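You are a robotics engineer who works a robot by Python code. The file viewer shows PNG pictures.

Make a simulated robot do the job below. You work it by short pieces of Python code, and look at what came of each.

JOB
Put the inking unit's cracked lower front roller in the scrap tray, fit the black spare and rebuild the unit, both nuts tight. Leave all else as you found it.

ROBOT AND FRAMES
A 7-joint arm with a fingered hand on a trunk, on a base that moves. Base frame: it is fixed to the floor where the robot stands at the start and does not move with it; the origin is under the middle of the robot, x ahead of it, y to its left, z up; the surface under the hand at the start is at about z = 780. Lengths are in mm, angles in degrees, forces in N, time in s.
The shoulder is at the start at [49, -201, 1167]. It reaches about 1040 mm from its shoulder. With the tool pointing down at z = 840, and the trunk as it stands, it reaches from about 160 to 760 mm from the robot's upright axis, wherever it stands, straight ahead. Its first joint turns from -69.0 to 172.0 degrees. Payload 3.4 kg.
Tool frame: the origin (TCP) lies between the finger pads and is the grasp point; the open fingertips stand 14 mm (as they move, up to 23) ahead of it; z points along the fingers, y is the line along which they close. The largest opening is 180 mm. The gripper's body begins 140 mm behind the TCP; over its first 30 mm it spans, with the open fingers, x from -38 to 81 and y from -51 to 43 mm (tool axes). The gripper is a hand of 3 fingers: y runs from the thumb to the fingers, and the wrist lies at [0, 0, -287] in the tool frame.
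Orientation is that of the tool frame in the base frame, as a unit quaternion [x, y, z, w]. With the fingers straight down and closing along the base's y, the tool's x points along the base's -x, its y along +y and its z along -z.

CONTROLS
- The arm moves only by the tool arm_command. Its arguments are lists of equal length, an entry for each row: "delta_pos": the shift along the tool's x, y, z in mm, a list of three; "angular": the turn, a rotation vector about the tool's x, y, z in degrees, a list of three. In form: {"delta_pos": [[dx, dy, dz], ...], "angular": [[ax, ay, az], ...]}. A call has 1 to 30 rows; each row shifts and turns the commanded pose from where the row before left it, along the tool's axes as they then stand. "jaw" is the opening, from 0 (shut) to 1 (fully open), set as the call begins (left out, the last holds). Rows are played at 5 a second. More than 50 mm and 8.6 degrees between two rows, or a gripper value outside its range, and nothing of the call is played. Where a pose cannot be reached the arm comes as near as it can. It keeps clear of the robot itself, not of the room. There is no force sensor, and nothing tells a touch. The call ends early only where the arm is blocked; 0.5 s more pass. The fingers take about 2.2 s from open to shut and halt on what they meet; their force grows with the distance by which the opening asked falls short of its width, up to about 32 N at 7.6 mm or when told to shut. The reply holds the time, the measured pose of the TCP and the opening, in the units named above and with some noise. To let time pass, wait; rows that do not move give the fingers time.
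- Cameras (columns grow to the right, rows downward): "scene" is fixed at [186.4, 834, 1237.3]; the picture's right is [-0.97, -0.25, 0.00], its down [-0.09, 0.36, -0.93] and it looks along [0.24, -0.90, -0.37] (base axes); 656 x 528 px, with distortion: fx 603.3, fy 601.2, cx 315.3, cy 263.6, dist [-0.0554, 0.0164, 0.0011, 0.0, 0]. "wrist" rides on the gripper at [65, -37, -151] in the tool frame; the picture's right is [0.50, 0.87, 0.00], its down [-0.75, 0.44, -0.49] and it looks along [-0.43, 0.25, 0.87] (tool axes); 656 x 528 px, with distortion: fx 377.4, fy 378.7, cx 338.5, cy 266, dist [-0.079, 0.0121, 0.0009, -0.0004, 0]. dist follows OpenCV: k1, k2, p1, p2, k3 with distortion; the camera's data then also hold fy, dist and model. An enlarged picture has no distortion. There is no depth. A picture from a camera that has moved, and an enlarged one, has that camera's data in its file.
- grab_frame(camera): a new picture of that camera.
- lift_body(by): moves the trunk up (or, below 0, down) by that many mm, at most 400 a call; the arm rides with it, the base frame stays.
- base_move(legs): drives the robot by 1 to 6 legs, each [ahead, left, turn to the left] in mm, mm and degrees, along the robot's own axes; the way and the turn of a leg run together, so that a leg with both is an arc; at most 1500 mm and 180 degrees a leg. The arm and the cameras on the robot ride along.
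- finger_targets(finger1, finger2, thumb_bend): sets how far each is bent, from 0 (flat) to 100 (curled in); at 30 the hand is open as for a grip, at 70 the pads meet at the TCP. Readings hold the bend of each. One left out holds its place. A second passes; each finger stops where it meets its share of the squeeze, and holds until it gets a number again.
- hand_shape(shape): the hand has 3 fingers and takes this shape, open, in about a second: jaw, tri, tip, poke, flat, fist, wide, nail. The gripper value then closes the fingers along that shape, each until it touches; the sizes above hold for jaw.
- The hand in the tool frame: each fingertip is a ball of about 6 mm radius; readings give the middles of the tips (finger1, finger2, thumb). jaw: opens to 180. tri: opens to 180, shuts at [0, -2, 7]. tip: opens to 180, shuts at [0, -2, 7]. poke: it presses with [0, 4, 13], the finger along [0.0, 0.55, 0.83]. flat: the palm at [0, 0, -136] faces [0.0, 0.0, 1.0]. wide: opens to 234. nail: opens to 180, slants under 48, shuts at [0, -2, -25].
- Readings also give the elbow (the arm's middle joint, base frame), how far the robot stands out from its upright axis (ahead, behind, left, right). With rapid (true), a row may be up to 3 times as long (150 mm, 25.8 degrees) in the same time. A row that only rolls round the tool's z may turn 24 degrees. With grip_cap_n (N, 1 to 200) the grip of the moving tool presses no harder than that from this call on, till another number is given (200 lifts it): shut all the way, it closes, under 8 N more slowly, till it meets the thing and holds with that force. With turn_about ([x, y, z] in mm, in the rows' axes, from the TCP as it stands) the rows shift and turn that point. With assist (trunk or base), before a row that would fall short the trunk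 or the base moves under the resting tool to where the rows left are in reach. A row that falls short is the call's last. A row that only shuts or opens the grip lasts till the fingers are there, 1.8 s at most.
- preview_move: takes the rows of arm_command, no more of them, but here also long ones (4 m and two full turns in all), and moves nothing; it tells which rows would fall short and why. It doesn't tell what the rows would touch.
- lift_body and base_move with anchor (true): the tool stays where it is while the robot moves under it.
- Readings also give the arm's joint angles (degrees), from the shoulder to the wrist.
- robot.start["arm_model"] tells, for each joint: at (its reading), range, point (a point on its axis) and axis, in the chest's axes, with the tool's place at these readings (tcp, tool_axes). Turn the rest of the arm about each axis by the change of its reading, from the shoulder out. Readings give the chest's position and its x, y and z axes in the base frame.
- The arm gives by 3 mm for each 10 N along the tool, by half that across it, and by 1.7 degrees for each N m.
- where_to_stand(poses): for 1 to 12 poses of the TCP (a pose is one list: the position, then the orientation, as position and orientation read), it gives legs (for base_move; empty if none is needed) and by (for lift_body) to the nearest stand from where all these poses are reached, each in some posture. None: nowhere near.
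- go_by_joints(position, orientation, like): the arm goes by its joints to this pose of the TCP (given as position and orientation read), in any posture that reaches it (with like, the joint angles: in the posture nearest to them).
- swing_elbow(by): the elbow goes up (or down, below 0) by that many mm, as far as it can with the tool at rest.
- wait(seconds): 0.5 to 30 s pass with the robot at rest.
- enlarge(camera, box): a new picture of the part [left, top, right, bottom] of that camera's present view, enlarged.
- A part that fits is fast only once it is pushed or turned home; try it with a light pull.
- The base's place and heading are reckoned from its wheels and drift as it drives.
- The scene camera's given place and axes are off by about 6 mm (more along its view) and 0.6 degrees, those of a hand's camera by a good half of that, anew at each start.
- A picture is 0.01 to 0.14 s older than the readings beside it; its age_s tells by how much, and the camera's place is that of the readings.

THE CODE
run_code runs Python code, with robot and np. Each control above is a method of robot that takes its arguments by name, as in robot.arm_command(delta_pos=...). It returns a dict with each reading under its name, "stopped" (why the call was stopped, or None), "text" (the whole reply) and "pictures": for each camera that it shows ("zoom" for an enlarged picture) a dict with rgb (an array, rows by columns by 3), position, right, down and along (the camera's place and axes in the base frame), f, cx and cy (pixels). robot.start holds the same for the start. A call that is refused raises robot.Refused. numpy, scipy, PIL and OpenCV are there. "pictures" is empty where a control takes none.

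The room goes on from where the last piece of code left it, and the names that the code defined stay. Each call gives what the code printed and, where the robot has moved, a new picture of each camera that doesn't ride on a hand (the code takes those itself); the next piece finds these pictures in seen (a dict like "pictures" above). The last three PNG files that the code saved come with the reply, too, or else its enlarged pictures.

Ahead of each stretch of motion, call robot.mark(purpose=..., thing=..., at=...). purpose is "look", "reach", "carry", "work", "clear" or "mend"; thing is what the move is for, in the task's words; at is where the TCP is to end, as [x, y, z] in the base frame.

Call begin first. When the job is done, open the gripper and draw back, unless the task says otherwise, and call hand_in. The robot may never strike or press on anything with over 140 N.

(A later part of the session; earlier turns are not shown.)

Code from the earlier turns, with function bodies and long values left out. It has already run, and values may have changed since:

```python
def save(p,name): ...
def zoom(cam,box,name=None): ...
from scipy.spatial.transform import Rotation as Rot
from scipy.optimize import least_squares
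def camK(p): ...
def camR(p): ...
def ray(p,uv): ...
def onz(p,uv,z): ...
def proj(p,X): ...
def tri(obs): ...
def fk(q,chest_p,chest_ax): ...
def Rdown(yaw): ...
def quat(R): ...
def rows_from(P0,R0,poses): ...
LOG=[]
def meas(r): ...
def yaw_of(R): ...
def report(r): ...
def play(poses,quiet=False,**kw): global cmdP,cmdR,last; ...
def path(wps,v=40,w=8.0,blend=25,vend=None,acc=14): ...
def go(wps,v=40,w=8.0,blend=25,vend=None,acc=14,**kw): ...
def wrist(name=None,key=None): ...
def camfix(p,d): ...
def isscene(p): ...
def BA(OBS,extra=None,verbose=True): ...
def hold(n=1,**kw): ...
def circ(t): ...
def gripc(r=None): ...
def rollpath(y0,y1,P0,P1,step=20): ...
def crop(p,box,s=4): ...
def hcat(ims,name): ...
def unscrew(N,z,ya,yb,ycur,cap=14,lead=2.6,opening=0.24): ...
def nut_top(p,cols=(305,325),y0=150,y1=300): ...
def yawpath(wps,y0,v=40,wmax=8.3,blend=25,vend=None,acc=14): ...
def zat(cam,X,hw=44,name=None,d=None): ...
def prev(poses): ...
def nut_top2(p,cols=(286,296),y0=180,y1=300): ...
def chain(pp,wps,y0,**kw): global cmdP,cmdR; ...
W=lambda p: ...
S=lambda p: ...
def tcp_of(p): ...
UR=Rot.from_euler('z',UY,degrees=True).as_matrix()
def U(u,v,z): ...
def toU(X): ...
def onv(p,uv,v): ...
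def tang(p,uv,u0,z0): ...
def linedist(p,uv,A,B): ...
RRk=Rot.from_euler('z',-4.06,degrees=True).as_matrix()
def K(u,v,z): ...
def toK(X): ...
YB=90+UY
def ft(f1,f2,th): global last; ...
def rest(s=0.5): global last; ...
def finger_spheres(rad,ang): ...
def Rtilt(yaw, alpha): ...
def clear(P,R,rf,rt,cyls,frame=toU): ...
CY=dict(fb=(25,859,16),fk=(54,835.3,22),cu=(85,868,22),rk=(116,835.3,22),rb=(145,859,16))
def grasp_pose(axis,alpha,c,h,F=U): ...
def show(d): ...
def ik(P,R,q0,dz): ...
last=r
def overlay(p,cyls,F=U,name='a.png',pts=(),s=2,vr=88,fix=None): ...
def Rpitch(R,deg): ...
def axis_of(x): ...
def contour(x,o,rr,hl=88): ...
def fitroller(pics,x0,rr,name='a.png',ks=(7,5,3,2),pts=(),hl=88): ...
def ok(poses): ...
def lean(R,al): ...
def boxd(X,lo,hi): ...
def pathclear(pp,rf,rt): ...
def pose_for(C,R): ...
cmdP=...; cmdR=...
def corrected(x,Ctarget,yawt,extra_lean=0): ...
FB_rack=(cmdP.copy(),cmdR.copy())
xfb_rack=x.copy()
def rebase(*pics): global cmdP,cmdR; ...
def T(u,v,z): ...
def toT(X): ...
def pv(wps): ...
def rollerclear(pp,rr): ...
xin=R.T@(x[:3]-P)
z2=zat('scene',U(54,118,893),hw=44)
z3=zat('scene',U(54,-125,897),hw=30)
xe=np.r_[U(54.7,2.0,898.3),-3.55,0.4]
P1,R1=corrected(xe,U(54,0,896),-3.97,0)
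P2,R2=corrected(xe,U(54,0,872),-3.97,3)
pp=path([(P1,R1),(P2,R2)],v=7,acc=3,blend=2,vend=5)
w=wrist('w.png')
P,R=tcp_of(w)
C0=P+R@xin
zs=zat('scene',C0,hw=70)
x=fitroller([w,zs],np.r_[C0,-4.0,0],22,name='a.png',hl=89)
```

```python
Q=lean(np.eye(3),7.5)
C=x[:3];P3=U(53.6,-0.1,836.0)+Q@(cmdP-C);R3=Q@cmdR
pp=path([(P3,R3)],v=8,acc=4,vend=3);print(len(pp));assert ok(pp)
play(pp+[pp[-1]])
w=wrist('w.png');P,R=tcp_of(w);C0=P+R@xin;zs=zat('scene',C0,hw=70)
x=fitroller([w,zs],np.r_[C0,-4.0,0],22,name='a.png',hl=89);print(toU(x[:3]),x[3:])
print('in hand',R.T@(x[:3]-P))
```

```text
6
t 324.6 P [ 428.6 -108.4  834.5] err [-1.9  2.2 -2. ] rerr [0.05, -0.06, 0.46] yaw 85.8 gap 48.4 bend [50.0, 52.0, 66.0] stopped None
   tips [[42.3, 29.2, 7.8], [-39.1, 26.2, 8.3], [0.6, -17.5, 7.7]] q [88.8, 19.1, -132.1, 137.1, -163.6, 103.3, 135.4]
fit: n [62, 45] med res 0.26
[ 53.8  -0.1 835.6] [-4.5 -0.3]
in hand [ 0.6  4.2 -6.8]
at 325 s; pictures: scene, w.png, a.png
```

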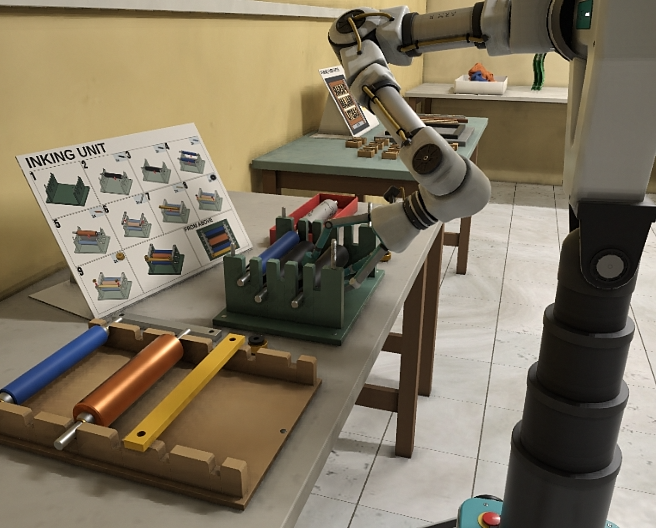

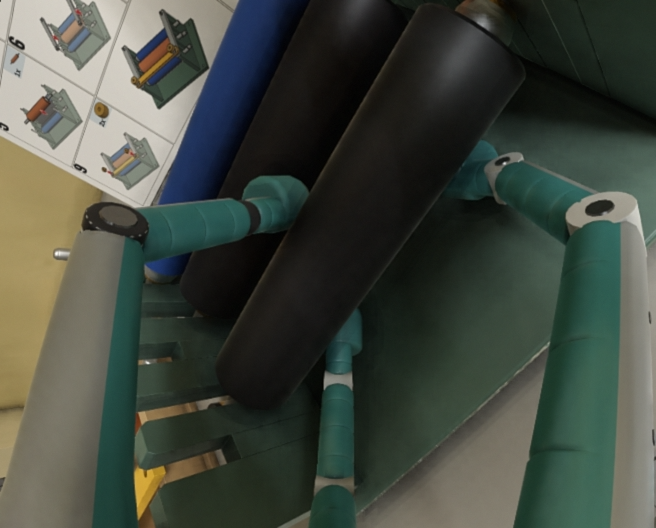

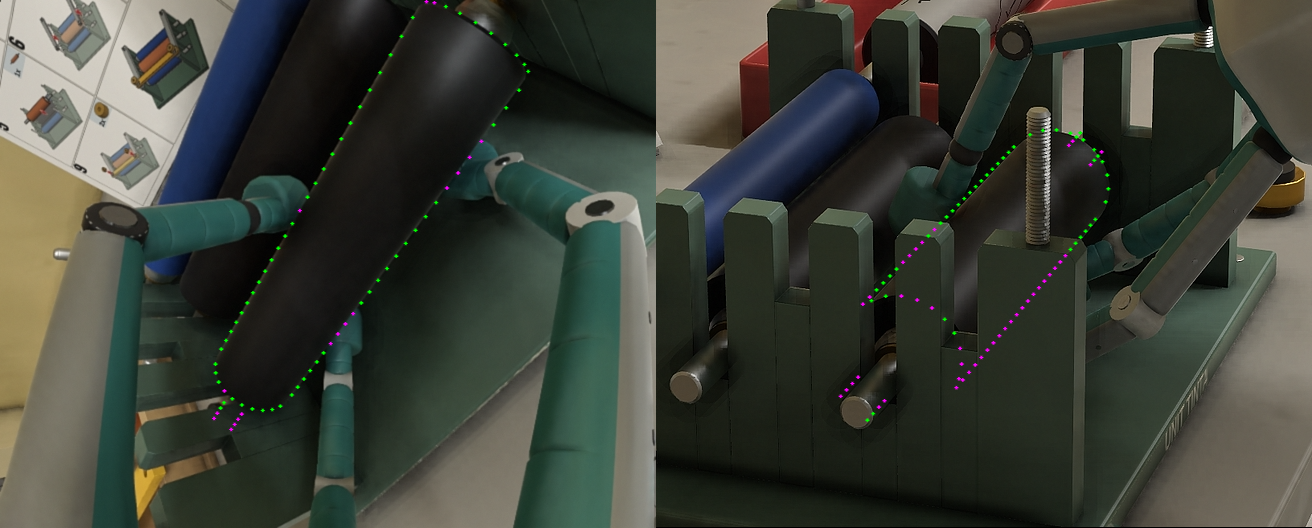

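```python
robot.mark(purpose='clear',thing='black spare roller',at=(cmdP-cmdR@np.array([0,0,60.])).tolist())
ft(45,45,60.5)
Pa=cmdP+cmdR@np.array([0,1.5,-12.]);Pb=cmdP+cmdR@np.array([0,1.5,-40.]);Pc=Pb+[-5,0,45];Rc_=lean(cmdR,-14)
pp=path([(Pa,cmdR),(Pb,lean(cmdR,-3)),(Pc,Rc_)],v=16,acc=5,blend=8,vend=12);assert ok(pp)
play(pp)
w=wrist('w.png');zs=zat('scene',U(70,0,840),hw=70)
overlay(w,[CY['fk'],CY['rk'],CY['rb']],name='a.png');overlay(zs,[CY['fk'],CY['rk'],CY['rb']],name='b.png',pts=[U(54,140,835.3),U(116,140,835.3)])
print(FB_rack, toK(FB_rack[0]), toK(xfb_rack[:3]), xfb_rack[3:], np.degrees(np.arccos(-FB_rack[1][2,2])))
```

```text
t 325.9 P [ 428.6 -108.5  834.9] err [-1.9  2.1 -1.6] rerr [0.06, 0.09, 0.46] yaw 85.8 gap 66.3 bend [45.0, 44.0, 60.0] stopped None
   tips [[53.0, 31.3, 6.8], [-56.1, 32.5, 7.4], [-0.3, -29.1, 7.1]] q [88.8, 19.2, -132.0, 137.0, -163.3, 103.2, 135.2]
t 327.9 P [ 390.5 -105.9  904.9] err [-2.3  1.7  0.6] rerr [-0.01, -0.06, 0.2] yaw 85.8 gap 66.3 bend [45.0, 45.0, 60.0] stopped None
   tips [[53.0, 31.3, 6.8], [-53.6, 32.0, 6.8], [-0.3, -29.1, 7.1]] q [120.7, 2.7, -137.8, 144.0, -133.5, 74.8, 154.8]
(array([697.4, 253.7, 819.1]), array([[-0. , -0.9,  0.5],
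       [-1. ,  0. , -0.1],
       [ 0. , -0.5, -0.9]])) [299.3   0.6 819.1] [303.7  -2.  812.5] [-4.3 -0.1] 30.047429371592532
at 328 s; pictures: scene, w.png, a.png, b.png
```

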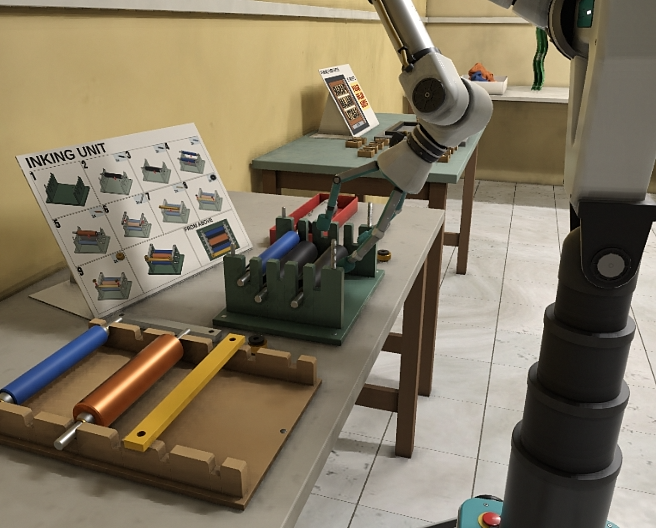

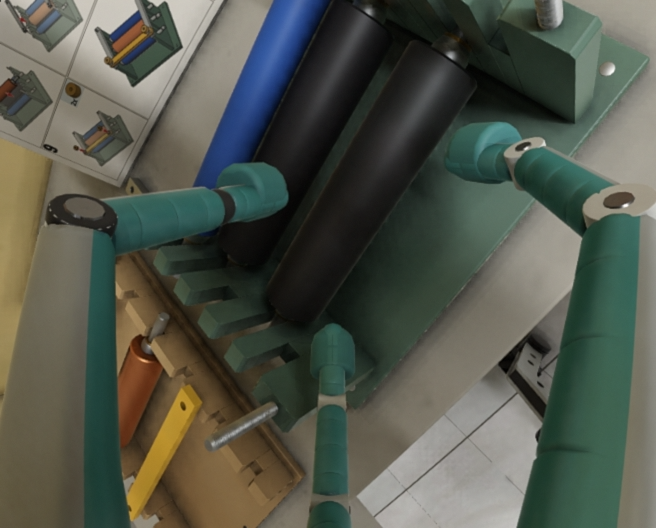

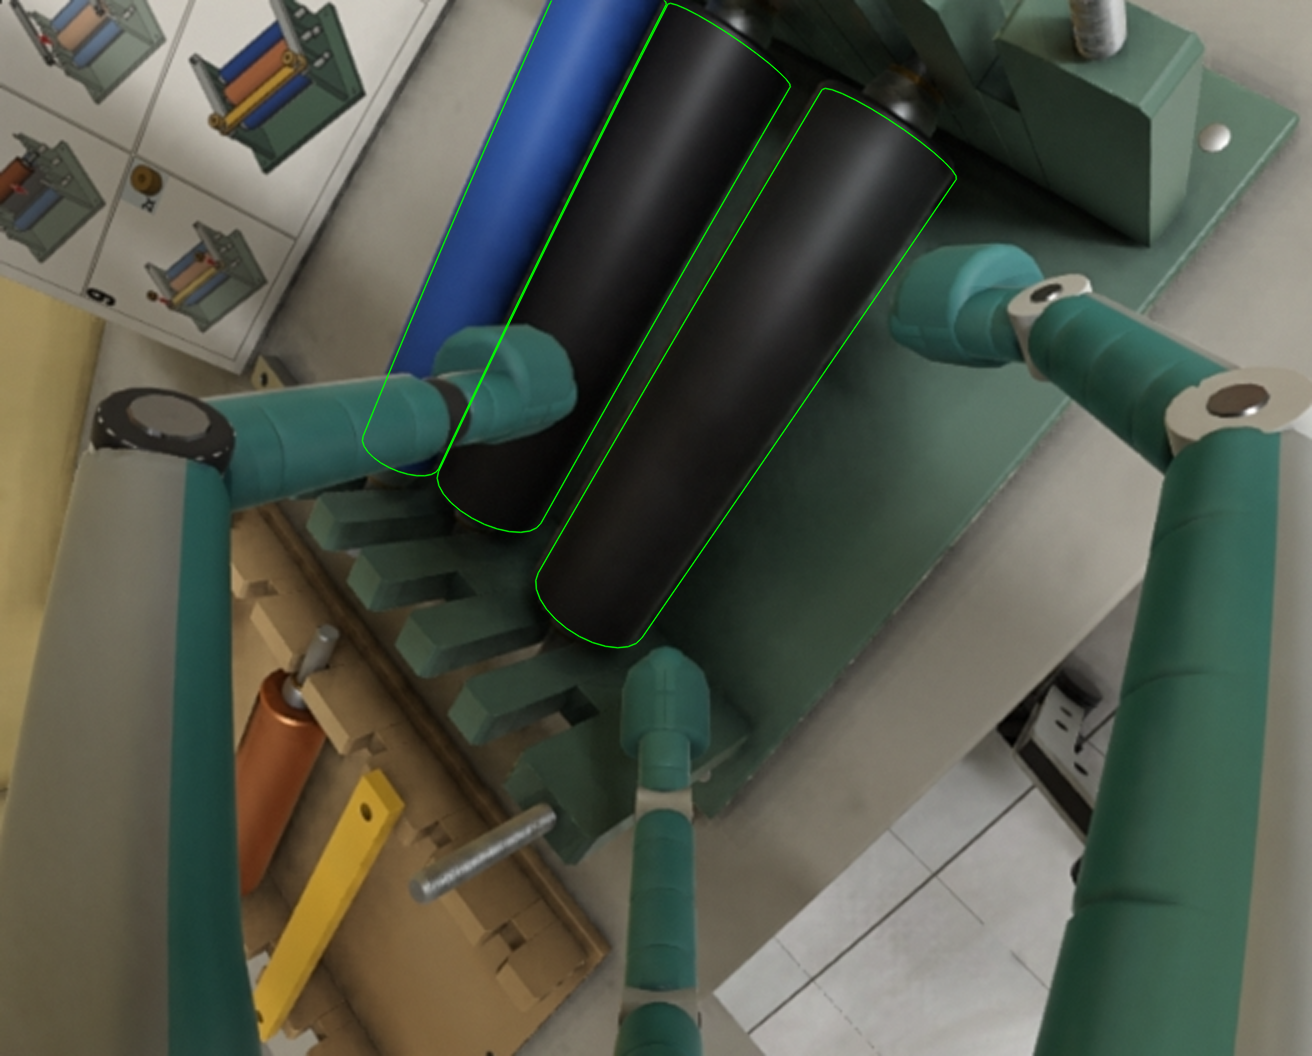

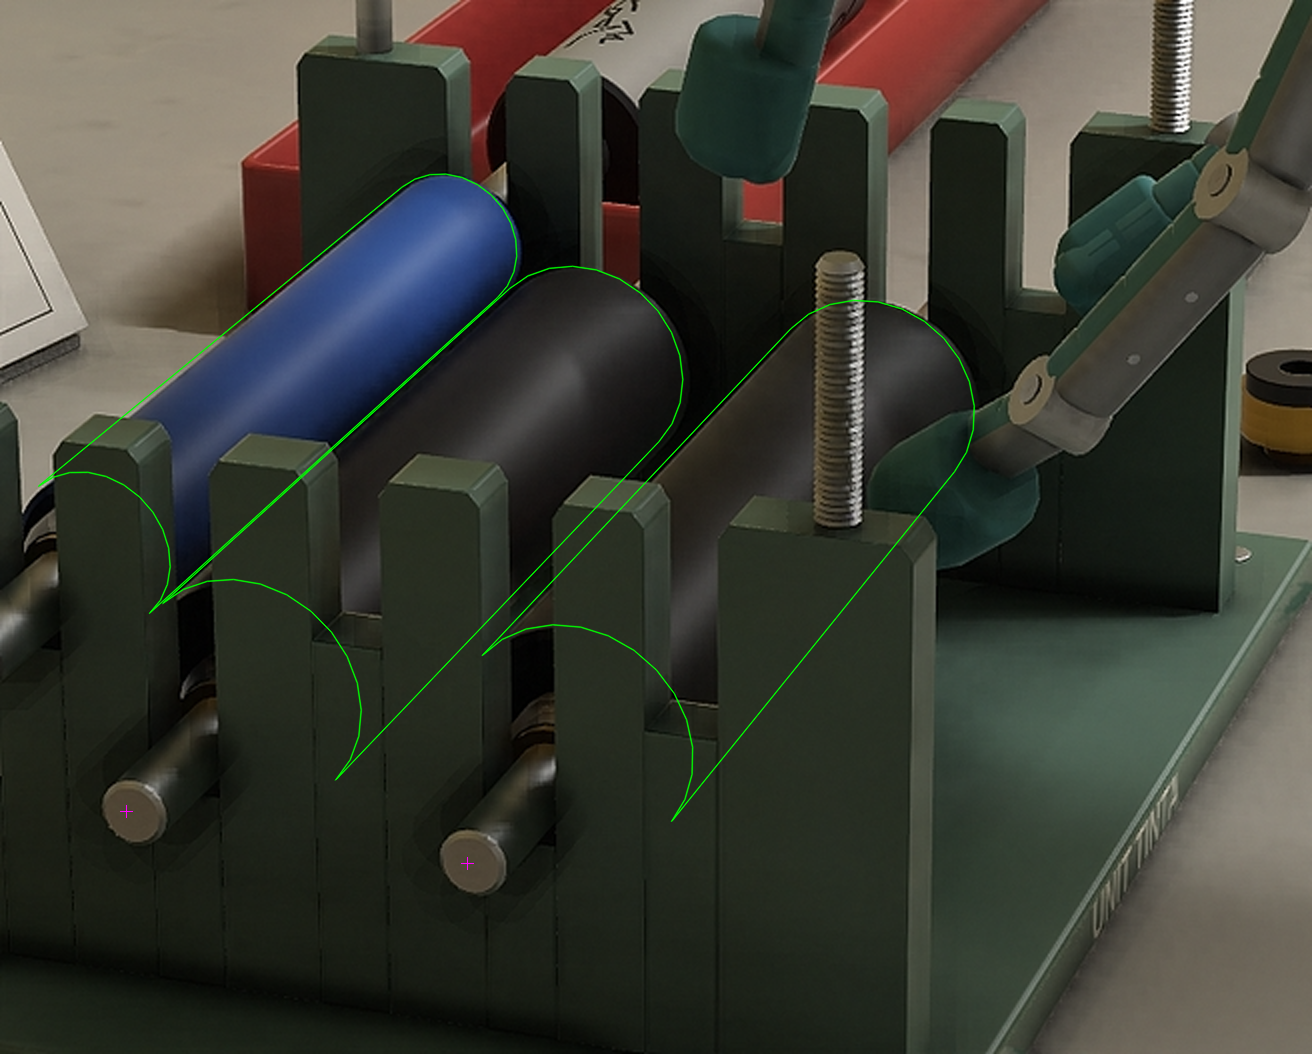

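```python
for al in (24,27,30):
    Cb=K(302.5,0,815.5);Rg=Rtilt(YB,al);Pg=Cb-Rg@np.array([0,6,0.]);Ph=Pg-Rg@np.array([0,0,48.])
    pp=path([(U(55,5,985),Rtilt(YB,27)),(U(160,190,990),Rtilt(YB,al)),(Ph+[-25,-15,45],Rg),(Ph,Rg),(Pg,Rg)],v=46,blend=40)
    print(al,len(pp),pathclear(pp,62,29),ok(pp),toK(Pg))
    print(show(clear(Pg,Rg,62,29,{'cu':(181,816.3,21),'fb':(302.5,815.5,15)},frame=toK)),show(clear(Pg,Rg,40,10,{'cu':(181,816.3,21)},frame=toK)))
zs=zat('scene',K(300,0,817),hw=100,name='z.png')
for e in LOG:
    if abs(toK(e[0])[0]-290)<30 and abs(toK(e[0])[1])<20: print(np.round(toK(e[0]),1),np.round(toK(meas(e[2])[0]),1),e[2]['bend'],e[2]['joint angles'])
```

```text
would fall short: row 16, 17 (row 16: joint 2 at its end (1 is at the shoulder); short by 17.0 mm and 0.0 degrees; the last pose is in reach with the trunk moved by -150.0 mm; with assist the robot looks for a place from which the rows are in reach)
24 17 (np.float64(25.9), 'plateR', 0) False [308.    0.  817.9]
{'f-fb': 1.9, 'f-low': 786.3, 't-low': 814.3} {'f-low': 788.9, 't-low': 804.4}
would fall short: row 17 (row 17: joint 2 at its end (1 is at the shoulder); short by 9.0 mm and 0.0 degrees; another posture of the arm reaches the last pose; with assist the robot looks for a place from which the rows are in reach)
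27 17 (np.float64(25.9), 'plateR', 0) False [307.8   0.  818.2]
{'f-fb': 1.9, 'f-low': 785.0, 't-low': 816.7} {'f-low': 788.2, 't-low': 805.9}
30 17 (np.float64(25.9), 'plateR', 0) True [307.7   0.  818.5]
{'f-fb': 1.9, 'f-low': 783.7, 't-low': 819.1} {'f-low': 787.6, 't-low': 807.4}
[298.4   0.6 839.9] [299.2  -1.3 841.8] [53.0, 55.0, 67.0] [82.3, -22.0, -103.9, 31.0, -114.1, 62.8, 67.5]
[302.1   3.3 834.6] [303.1   2.1 835.2] [53.0, 55.0, 67.0] [78.2, -23.0, -92.2, 27.8, -126.1, 65.2, 62.3]
[302.1   3.3 819.1] [304.2   0.4 822.2] [53.0, 56.0, 68.0] [69.8, -23.3, -67.8, 28.7, -152.2, 69.2, 57.4]
[299.3   3.3 819.1] [302.8   1.6 820.4] [53.0, 56.0, 67.0] [69.7, -23.2, -68.4, 29.2, -152.2, 69.5, 57.3]
[299.3   0.6 819.1] [302.9  -0.9 821.1] [53.0, 56.0, 68.0] [70.2, -22.8, -70.6, 29.3, -150.1, 69.1, 58.0]
[282.3   1.4 850.5] [283.9  -0.4 851.4] [43.0, 44.0, 44.0] [73.0, -18.8, -76.2, 40.2, -144.1, 75.3, 62.7]
at 328 s; pictures: scene, z.png
```

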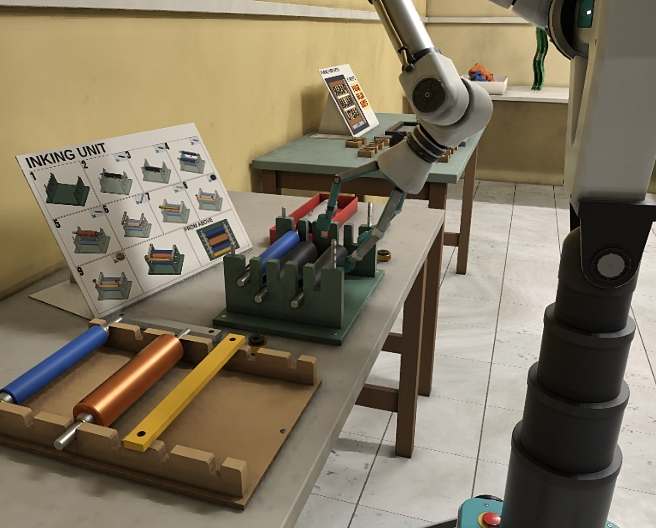

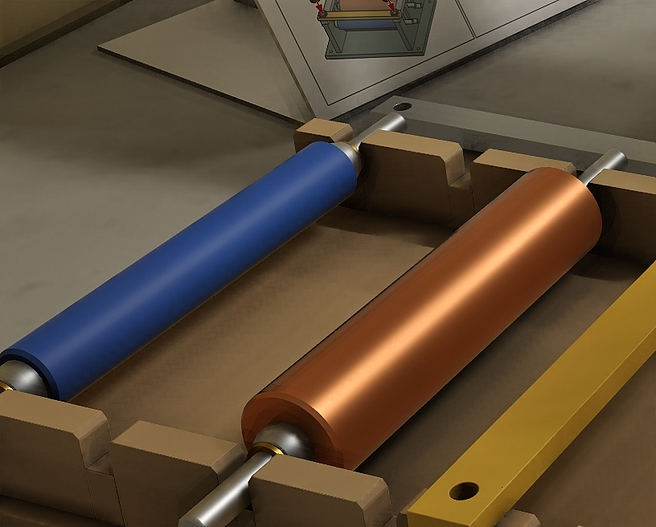

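```python
am=robot.start['arm_model']
print([k for k in last.keys()]);print(last.get('chest'));print({k:robot.start[k] for k in robot.start if 'chest' in k})
print(last['text'][:1200])
```

```text
['stopped', 'text', 't', 'position', 'orientation', 'finger_gap', 'shape', 'bend', 'fingertips', 'joint angles', 'elbow', "joints allow a turn about the tool's z of", 'trunk travel left (down, up)', 'robot x, y, heading', 'stands out', 'chest position', 'chest axes', 'pictures']
None
{'chest position': [33.8, -2.5, 1167.6], 'chest axes': [[0.995, 0.0003, -0.0999], [0.0, 1.0, 0.0028], [0.0999, -0.0027, 0.995]]}
t: 327.9
position: [390.5, -105.9, 904.9]
orientation: [-0.644, 0.688, -0.251, 0.221]
finger_gap: 66.3
shape: fingers
bend: [45.0, 45.0, 60.0]
fingertips: [[53.0, 31.3, 6.8], [-53.6, 32.0, 6.8], [-0.3, -29.1, 7.1]]
joint angles: [120.7, 2.7, -137.8, 144.0, -133.5, 74.8, 154.8]
elbow: [377.9, -195.7, 1425.5]
joints allow a turn about the tool's z of: [30.0, -330.0]
trunk travel left (down, up): [-364.0, 178.0]
robot x, y, heading: [-0.0, -0.5, 0.0]
stands out: [462.0, 258.0, 242.0, 284.0]
chest position: [12.8, -3.0, 1256.3]
chest axes: [[0.9995, 0.0, -0.0317], [0.0001, 1.0, 0.0016], [0.0317, -0.0016, 0.9995]]
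at 328 s; pictures: none, as the robot has not moved
```

```python
AT=np.array(am['at']);RNG=np.array(am['range']);PTS=np.array(am['point']);AXS=np.array(am['axis']);AXS/=np.linalg.norm(AXS,axis=1)[:,None]
def FK(q,ch):
    p=np.array(am['tcp'],float);R=np.array(am['tool_axes'],float).T
    for i in range(6,-1,-1):
        Q=Rot.from_rotvec(AXS[i]*np.radians(q[i]-AT[i])).as_matrix();p=PTS[i]+Q@(p-PTS[i]);R=Q@R
    A=np.array(ch[1],float).T
    return np.array(ch[0])+A@p,A@R
CH0=(robot.start['chest position'],robot.start['chest axes']);CH1=(last['chest position'],last['chest axes'])
print(FK(last['joint angles'],CH1)[0],last['position'])
def IK(P,R,ch,q0,mar=0):
    def f(q):
        p,r=FK(q,ch);return np.r_[p-P,200*Rot.from_matrix(r@R.T).as_rotvec(),0.003*(q-q0)]
    s=least_squares(f,np.clip(q0,RNG[:,0]+mar+.01,RNG[:,1]-mar-.01),bounds=(RNG[:,0]+mar,RNG[:,1]-mar));return s.x,np.linalg.norm(s.fun[:6])
def chest_at(d):
    t=d/90.;A=Rot.from_rotvec(Rot.from_matrix(np.array(CH1[1]).T@np.array(CH0[1])).as_rotvec()*t).as_matrix()@np.array(CH0[1]).T
    return np.array(CH0[0])+t*(np.array(CH1[0])-CH0[0]),A.T
for d in (90,45,0,-50):
    for al in (10,15,20,25,30):
        Rg=Rtilt(YB,al);Pg=K(302.5,0,815.5)-Rg@np.array([0,6,0.])
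        q,e=IK(Pg,Rg,chest_at(d),np.array([82,-20,-100,40,-114,63,67.]));print('rack d',d,'lean',al,np.round(q),round(e,1))
for d in (90,45,0):
    for z,al in ((859,30),(900,25),(859,25),(980,15)):
        Rg=Rtilt(YB,al);Pg=U(25,0,z)-Rg@np.array([0,6,0.])
        q,e=IK(Pg,Rg,chest_at(d),np.array([96,35,-115,139,-133,84,114.]));print('unit d',d,z,'lean',al,np.round(q),round(e,1))
```

```text
[ 388.1 -104.3  905.5] [390.5, -105.9, 904.9]
rack d 90 lean 10 [  74.  -23.  -60.   16. -135.   68.   41.] 33.2
rack d 90 lean 15 [  73.  -23.  -63.   18. -137.   67.   45.] 24.2
rack d 90 lean 20 [  72.  -23.  -65.   21. -141.   67.   49.] 15.9
rack d 90 lean 25 [  71.  -23.  -67.   24. -145.   67.   53.] 8.4
rack d 90 lean 30 [  70.  -23.  -68.   27. -151.   68.   58.] 2.0
rack d 45 lean 10 [  80.  -23.  -68.   17. -125.   73.   43.] 24.2
rack d 45 lean 15 [  80.  -23.  -70.   20. -129.   73.   47.] 15.2
rack d 45 lean 20 [  79.  -23.  -70.   23. -133.   72.   51.] 7.1
rack d 45 lean 25 [  81.  -23.  -80.   25. -129.   71.   56.] 0.0
rack d 45 lean 30 [  86.  -21. -100.   32. -115.   66.   66.] 0.0
rack d 0 lean 10 [  87.  -23.  -75.   18. -117.   77.   45.] 16.9
rack d 0 lean 15 [  87.  -23.  -74.   21. -122.   77.   48.] 8.1
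rack d 0 lean 20 [  86.  -23.  -75.   25. -126.   77.   52.] 0.1
rack d 0 lean 25 [  91.  -20.  -96.   33. -110.   71.   62.] 0.0
rack d 0 lean 30 [  92.  -18.  -99.   40. -114.   70.   69.] 0.0
rack d -50 lean 10 [  95.  -23.  -80.   19. -108.   82.   46.] 10.7
rack d -50 lean 15 [  94.  -23.  -79.   23. -114.   82.   50.] 2.1
rack d -50 lean 20 [  97.  -20.  -91.   31. -106.   78.   57.] 0.0
rack d -50 lean 25 [  98.  -18.  -94.   39. -109.   76.   64.] 0.0
rack d -50 lean 30 [  99.  -16.  -96.   46. -113.   75.   71.] 0.0
unit d 90 859 lean 30 [  95.   36. -116.  137. -135.   82.  114.] 0.0
unit d 90 900 lean 25 [ 101.   40. -112.  136. -122.   79.  106.] 0.0
unit d 90 859 lean 25 [  96.   38. -115.  134. -129.   78.  108.] 0.0
unit d 90 980 lean 15 [ 105.   46. -102.  130.  -99.   82.   89.] 0.0
unit d 45 859 lean 30 [ 101.   38. -112.  141. -129.   85.  113.] 0.0
unit d 45 900 lean 25 [ 106.   42. -107.  139. -115.   82.  104.] 0.0
unit d 45 859 lean 25 [ 102.   40. -111.  138. -122.   81.  107.] 0.0
unit d 45 980 lean 15 [110.  46. -96. 131. -93.  86.  88.] 0.0
unit d 0 859 lean 30 [ 112.   37. -111.  144. -120.   84.  114.] 0.0
unit d 0 900 lean 25 [ 111.   43. -102.  141. -108.   86.  103.] 0.0
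unit d 0 859 lean 25 [ 108.   42. -106.  141. -115.   84.  106.] 0.0
unit d 0 980 lean 15 [114.  47. -91. 131. -87.  91.  88.] 0.0
at 328 s; pictures: none, as the robot has not moved
```

```python
for zin in (4,1,-2):
  for al in (30,36,42,48):
    xi=np.array([0,6,zin]);R_=Rtilt(YB,al);P_=U(25,0,859)-R_@xi
    q,e=IK(P_,R_,CH1,np.array([96,35,-115,139,-133,84,114.]))
    print(zin,al,show(clear(P_,R_,40,9,{'fk':CY['fk']})),show(clear(P_,R_,56,18,{'fk':CY['fk']})),round(e,1),round(q[3]))
for zin in (6,4,2,0):
  for al in (22,30,33):
    xi=np.array([0,6,zin]);R_=Rtilt(YB,al);P_=K(302.5,0,815.5)-R_@xi
    print('rack',zin,al,clear(P_,R_,58,24,{'fb':(302.5,815.5,15)},frame=toK),clear(P_,R_,42,10,{},frame=toK))
```

```text
4 30 {'f-fk': 9.9, 'f-low': 834.5, 't-fk': -3.4, 't-low': 853.7} {'f-low': 831.7, 't-fk': 2.3, 't-low': 859.2} 0.0 138
4 36 {'f-fk': 8.4, 'f-low': 833.2, 't-fk': -0.7, 't-low': 856.4} {'f-low': 829.5, 't-fk': 5.7, 't-low': 862.8} 0.0 141
4 42 {'f-fk': 6.8, 'f-low': 832.0, 't-fk': 2.0, 't-low': 859.0} {'f-low': 827.6, 't-fk': 9.0, 't-low': 866.2} 0.0 143
4 48 {'f-fk': 5.2, 'f-low': 831.1, 't-fk': 4.7, 't-low': 861.6} {'f-fk': 10.5, 'f-low': 825.9, 't-low': 868.8} 0.0 144
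1 30 {'f-fk': 7.6, 'f-low': 831.9, 't-fk': -6.1, 't-low': 851.1} {'f-low': 829.1, 't-fk': 0.1, 't-low': 856.6} 0.0 138
1 36 {'f-fk': 6.1, 'f-low': 830.7, 't-fk': -3.3, 't-low': 854.0} {'f-low': 827.1, 't-fk': 3.6, 't-low': 860.3} 0.0 141
1 42 {'f-fk': 4.3, 'f-low': 829.8, 't-fk': -0.4, 't-low': 856.8} {'f-fk': 10.2, 'f-low': 825.4, 't-fk': 6.8, 't-low': 863.9} 0.0 143
1 48 {'f-fk': 2.6, 'f-low': 829.1, 't-fk': 2.4, 't-low': 859.6} {'f-fk': 8.1, 'f-low': 823.8, 't-fk': 9.9, 't-low': 866.8} 0.0 144
-2 30 {'f-fk': 5.5, 'f-low': 829.3, 't-fk': -8.8, 't-low': 848.5} {'f-low': 826.5, 't-fk': -2.1, 't-low': 854.1} 0.0 137
-2 36 {'f-fk': 3.8, 'f-low': 828.3, 't-fk': -5.8, 't-low': 851.5} {'f-fk': 10.3, 'f-low': 824.7, 't-fk': 1.4, 't-low': 857.9} 0.0 140
-2 42 {'f-fk': 2.0, 'f-low': 827.6, 't-fk': -2.7, 't-low': 854.6} {'f-fk': 8.0, 'f-low': 823.1, 't-fk': 4.7, 't-low': 861.7} 0.0 142
-2 48 {'f-fk': -0.0, 'f-low': 827.1, 't-fk': 0.3, 't-low': 857.6} {'f-fk': 5.7, 'f-low': 821.8, 't-fk': 7.8, 't-low': 864.8} 0.0 144
rack 6 22 {'f-fb': -1.1, 'f-low': 793.1, 't-fb': 9.0, 't-low': 815.8} {'f-low': 794.8, 't-low': 809.0}
rack 6 30 {'f-fb': -1.1, 'f-low': 789.6, 't-fb': 9.0, 't-low': 821.2} {'f-low': 792.4, 't-low': 812.6}
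rack 6 33 {'f-fb': -1.1, 'f-low': 788.4, 't-fb': 9.0, 't-low': 823.2} {'f-low': 791.6, 't-low': 813.9}
rack 4 22 {'f-fb': -0.8, 'f-low': 791.3, 't-fb': 9.1, 't-low': 813.9} {'f-low': 792.9, 't-low': 807.1}
rack 4 30 {'f-fb': -0.8, 'f-low': 787.9, 't-fb': 9.1, 't-low': 819.5} {'f-low': 790.7, 't-low': 810.8}
rack 4 33 {'f-fb': -0.7, 'f-low': 786.7, 't-fb': 9.1, 't-low': 821.5} {'f-low': 789.9, 't-low': 812.2}
rack 2 22 {'f-fb': -0.3, 'f-low': 789.4, 't-fb': 9.4, 't-low': 812.0} {'f-low': 791.1, 't-low': 805.2}
rack 2 30 {'f-fb': -0.3, 'f-low': 786.1, 't-fb': 9.4, 't-low': 817.7} {'f-low': 788.9, 't-low': 809.1}
rack 2 33 {'f-fb': -0.3, 'f-low': 785.0, 't-fb': 9.4, 't-low': 819.8} {'f-low': 788.2, 't-low': 810.5}
rack 0 22 {'f-fb': 0.0, 'f-low': 787.6, 't-fb': 9.8, 't-low': 810.2} {'f-low': 789.2, 't-low': 803.4}
rack 0 30 {'f-fb': 0.0, 'f-low': 784.4, 't-fb': 9.8, 't-low': 816.0} {'f-low': 787.2, 't-low': 807.4}
rack 0 33 {'f-fb': 0.0, 'f-low': 783.3, 't-fb': 9.8, 't-low': 818.1} {'f-low': 786.6, 't-low': 808.9}
at 328 s; pictures: none, as the robot has not moved
```

```python
Cb=K(301.5,0,815.5);Rg=Rtilt(YB,30);Pg=Cb-Rg@np.array([0,5,3.5]);Ph=Pg-Rg@np.array([0,0,45.])
robot.mark(purpose='reach',thing='front blue roller',at=Pg.tolist())
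pp=path([(U(55,5,985),Rtilt(YB,27)),(U(160,190,990),Rg),(Ph+[-25,-15,45],Rg),(Ph,Rg)],v=46,blend=40)
print(len(pp),pathclear(pp,62,29));assert ok(pp)
play(pp+[pp[-1]])
w=wrist('w.png');zs=zat('scene',K(300,0,817),hw=90)
x=fitroller([w,zs],np.r_[K(302,0,815),-4.06,0],15,name='a.png',hl=90);print(toK(x[:3]),x[3:])
xw=fitroller([w],x,15,name=None,hl=90);print(toK(xw[:3]),xw[3:],toK(tcp_of(w)[0]),toK(cmdP))
```

```text
15 (np.float64(25.9), 'plateR', 0)
t 331.9 P [678.9 256.3 858.7] err [-0.8  2.  -1.3] rerr [-0.12, -0.09, 0.33] yaw 86.4 gap 66.3 bend [45.0, 45.0, 60.0] stopped None
   tips [[53.0, 31.3, 6.8], [-53.6, 32.0, 6.8], [-0.3, -29.1, 7.1]] q [90.3, -22.2, -117.0, 38.0, -99.8, 60.9, 73.2]
fit: n [80, 64] med res 0.11
[300.9   1.1 814.2] [-4.3 -0.2]
fit: n [80] med res 0.06
[300.5   1.3 815.5] [-4.5 -0.9] [279.9   2.7 858.8] [281.6  -0.  860. ]
at 332 s; pictures: scene, w.png, a.png
```

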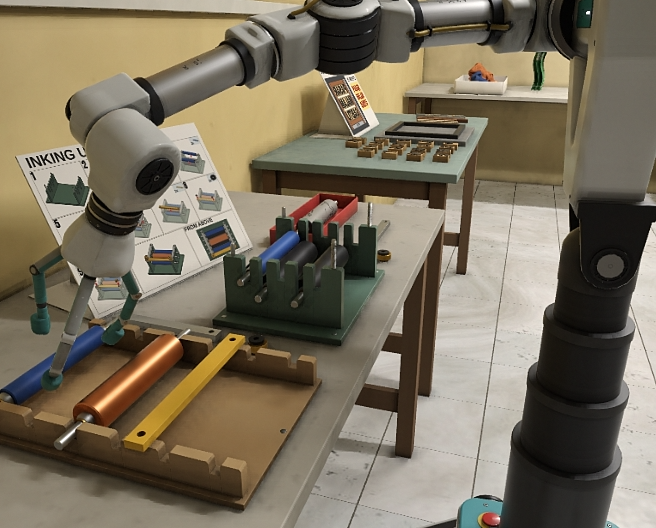

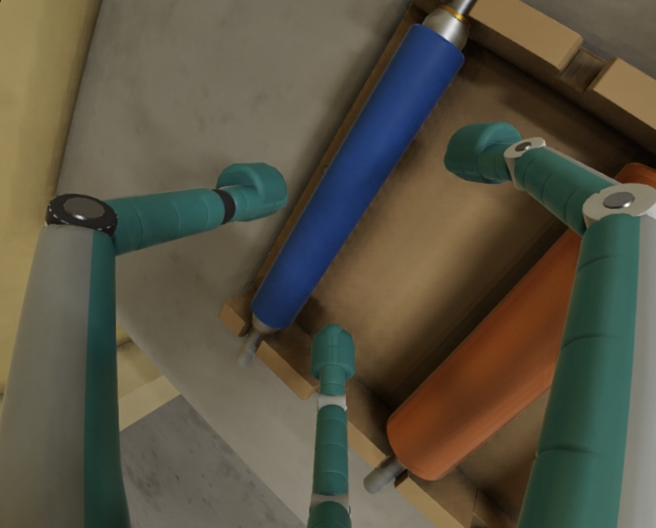

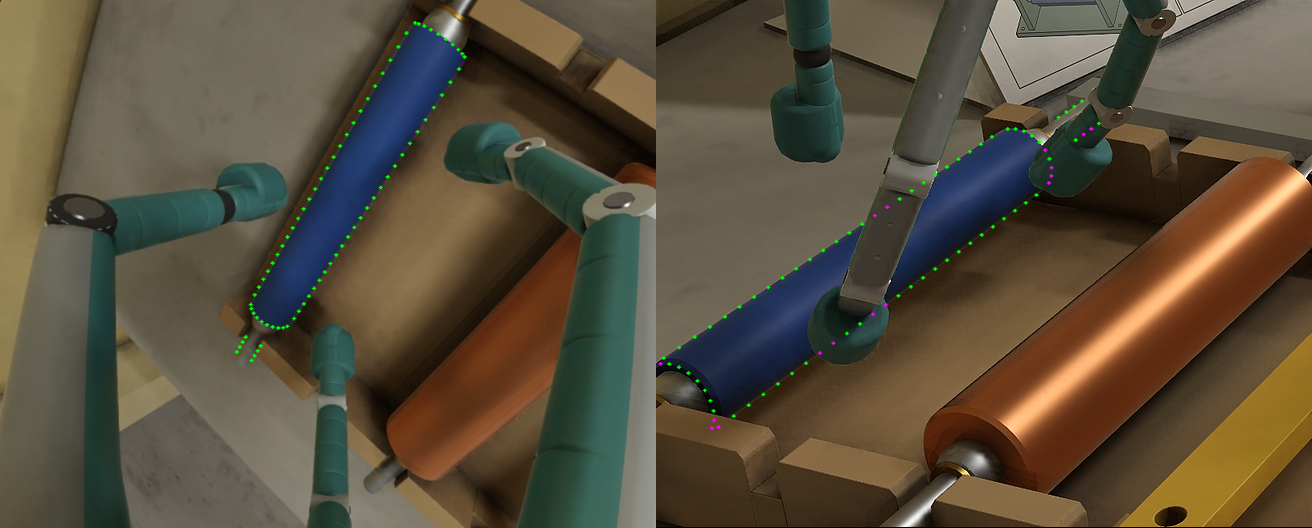

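```python
Rg=Rtilt(YB-0.4,30);Pg=K(302.0,2.0,819.3)
pp=path([(Pg-Rg@np.array([0,0,22.])+RRk@np.array([1.5,-1.5,0.5]),Rg),(Pg,Rg)],v=12,acc=8,vend=4,blend=8);assert ok(pp)
play(pp+[pp[-1]]*2)
w=wrist('w.png');zs=zat('scene',K(300,0,817),hw=90)
x=fitroller([w,zs],np.r_[K(301,1,815),-4.2,0],15,name='a.png',hl=90);print(toK(x[:3]),x[3:])
P,R=tcp_of(w);print('in hand',R.T@(x[:3]-P),toK(P))
```

```text
t 333.6 P [697.9 256.4 818.2] err [-2.3  1.5 -1.1] rerr [-0.19, -0.08, 0.21] yaw 85.9 gap 66.3 bend [45.0, 45.0, 60.0] stopped None
   tips [[55.0, 31.0, 6.8], [-53.6, 30.5, 7.2], [-0.3, -29.1, 7.1]] q [72.9, -23.2, -78.9, 27.7, -141.0, 66.9, 61.8]
fit: n [71, 65] med res 0.15
[302.2   0.2 813.2] [-4.5 -0.4]
in hand [4.2 1.4 6.3] [300.3   4.4 819.4]
at 334 s; pictures: scene, w.png, a.png
```

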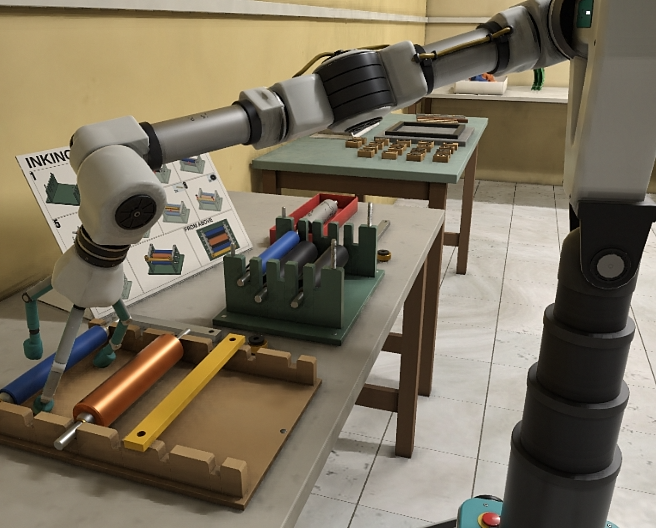

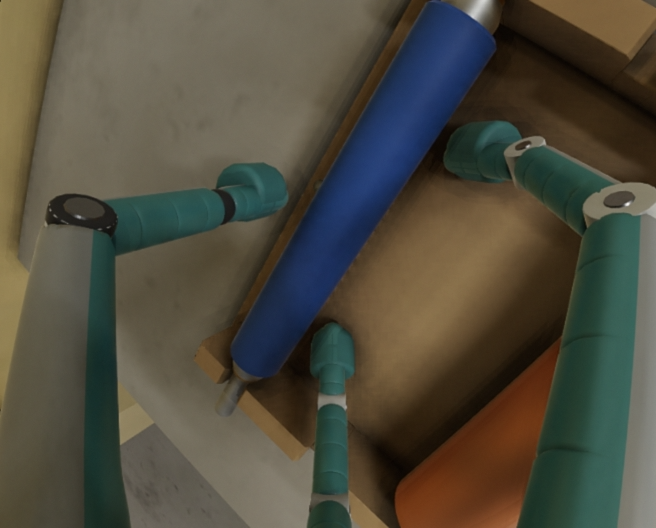

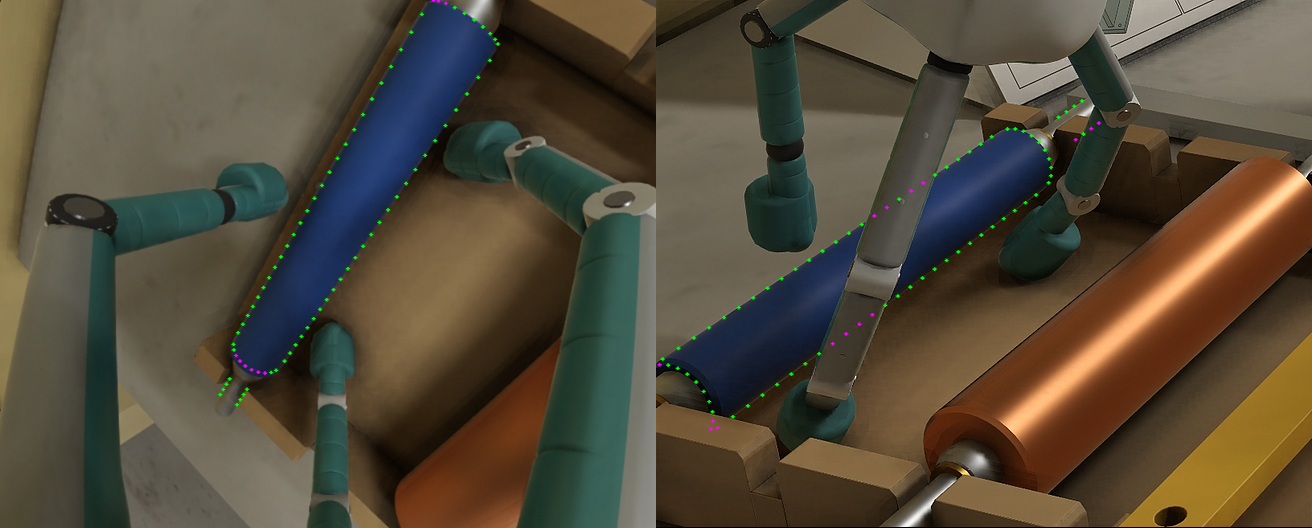

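```python
Pg=cmdP+RRk@np.array([5.0,-3.5,0.3])
pp=[(cmdP+(Pg-cmdP)*0.6,cmdR),(Pg,cmdR),(Pg,cmdR)];assert ok(pp)
play(pp)
w=wrist('w.png');zs=zat('scene',K(300,0,817),hw=90)
x=fitroller([w,zs],np.r_[K(301,1,814),-4.2,0],15,name='a.png',hl=90);print(toK(x[:3]),x[3:])
P,R=tcp_of(w);xi=R.T@(x[:3]-P);print('in hand',xi,toK(P))
if abs(xi[0])<2.5 and 3.5<xi[1]<8.5 and xi[2]<5.5:
    ft(56,56,69);rest(1.0)
    w=wrist('w.png');zs=zat('scene',K(300,0,817),hw=90)
    x=fitroller([w,zs],x,15,name='a.png',hl=90);print(toK(x[:3]),x[3:])
    P,R=tcp_of(w);xi=R.T@(x[:3]-P);print('in hand',xi,toK(P))
```

```text
t 334.7 P [702.7 254.9 818.4] err [-2.2  3.8 -1.2] rerr [-0.12, -0.17, 0.23] yaw 85.9 gap 65.8 bend [45.0, 45.0, 60.0] stopped None
   tips [[54.5, 29.6, 7.1], [-54.8, 31.6, 7.3], [-0.3, -29.1, 7.1]] q [73.1, -23.2, -78.7, 26.9, -140.8, 66.4, 61.2]
fit: n [80, 66] med res 0.30
[301.5   0.2 814. ] [-4.2 -0. ]
in hand [0.8 5.7 3.2] [304.8   1.  819.6]
t 335.8 P [702.9 254.7 818.2] err [-2.   3.6 -1.4] rerr [-0.12, -0.17, 0.23] yaw 85.9 gap 31.2 bend [56.0, 56.0, 69.0] stopped None
   tips [[32.4, 21.2, 6.2], [-32.3, 21.0, 7.6], [-0.3, -12.4, 9.2]] q [73.0, -23.1, -78.7, 27.0, -140.8, 66.3, 61.2]
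t 336.8 P [703.6 254.8 818.4] err [-1.3  3.7 -1.2] rerr [-0.3, -0.34, 0.26] yaw 85.9 gap 32.1 bend [55.0, 55.0, 67.0] stopped None
   tips [[34.8, 21.4, 7.1], [-33.8, 20.5, 6.6], [-0.3, -11.9, 6.8]] q [73.1, -23.1, -78.7, 27.1, -140.8, 66.4, 61.3]
fit: n [72, 56] med res 0.22
[301.1   0.5 816.4] [-4.4  0.9]
in hand [ 1.5  4.2 -0.6] [305.1   2.  817.9]
at 337 s; pictures: scene, w.png, a.png
```

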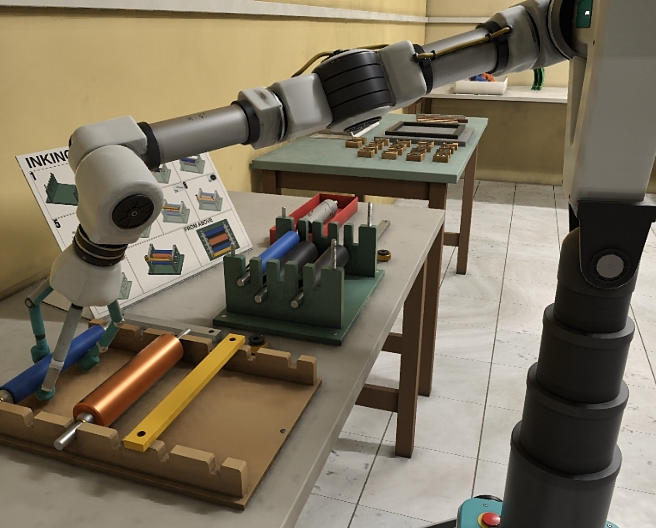

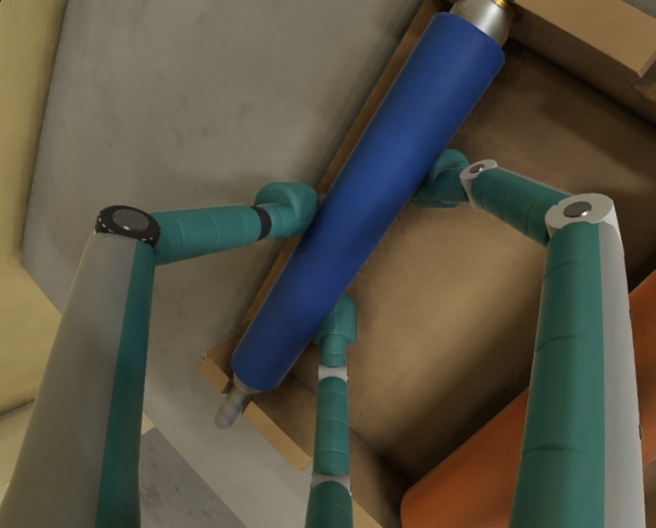

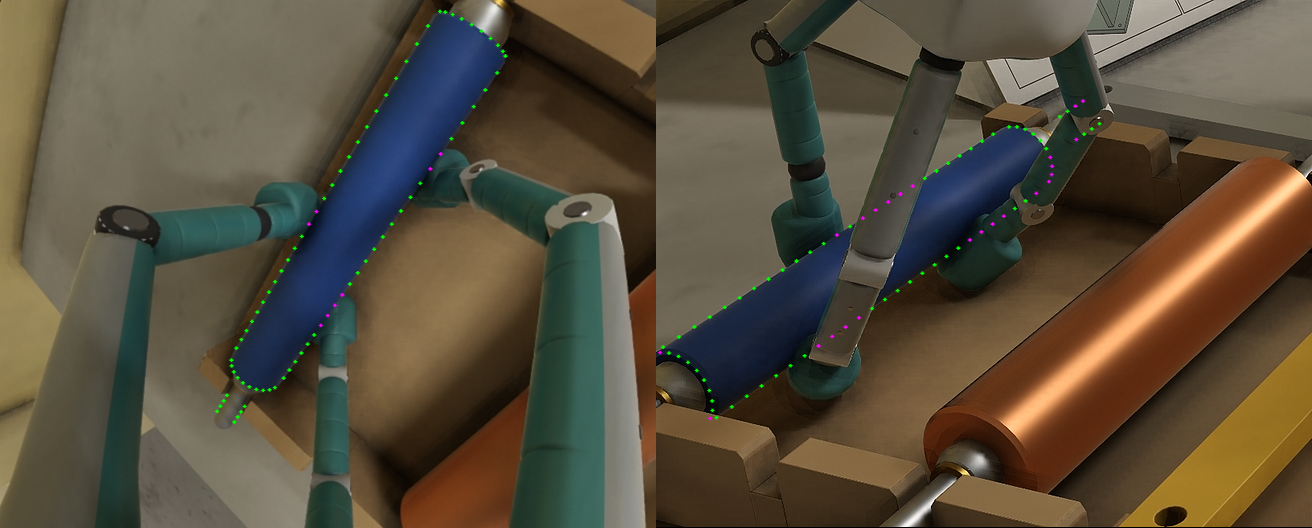

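```python
xin=np.array([1.2,4.5,-0.3])
robot.mark(purpose='carry',thing='front blue roller',at=pose_for(U(25,0,859),Rtilt(YB,44))[0].tolist())
R30=Rtilt(YB,30)
wps=[(cmdP+[0,0,32],cmdR),pose_for(K(262,-15,905),R30),pose_for(U(150,215,988),R30),pose_for(U(45,10,988),Rtilt(YB,29)),pose_for(U(30,0,950),Rtilt(YB,30)),pose_for(U(27,0,914),Rtilt(YB,34))]
pp=path(wps,v=32,acc=6,blend=24,vend=6);print(len(pp),pathclear(pp,40,12),rollerclear(pp,15));assert ok(pp)
play(pp+[pp[-1]])
w=wrist('w.png');P,R=tcp_of(w);C0=P+R@xin;zs=zat('scene',C0,hw=70)
x=fitroller([w,zs],np.r_[C0,-4.0,0],15,name='a.png',hl=90);print(toU(x[:3]),x[3:])
print('in hand',R.T@(x[:3]-P))
```

```text
24 (np.float64(42.4), 'stud1', 22) (np.float64(12.2), 23)
t 343.0 P [ 398.6 -102.5  915.2] err [-0.9  3.1 -1.1] rerr [-0.01, 0.28, 0.15] yaw 86.2 gap 31.4 bend [55.0, 55.0, 67.0] stopped None
   tips [[34.4, 19.6, 6.5], [-33.4, 19.2, 7.2], [0.1, -10.7, 8.0]] q [77.0, 42.0, -89.7, 143.0, -137.4, 100.6, 100.2]
fit: n [72, 81] med res 0.23
[ 25.7   2.9 915.4] [-4.4  0.3]
in hand [ 1.2  4.1 -2.4]
at 343 s; pictures: scene, w.png, a.png
```

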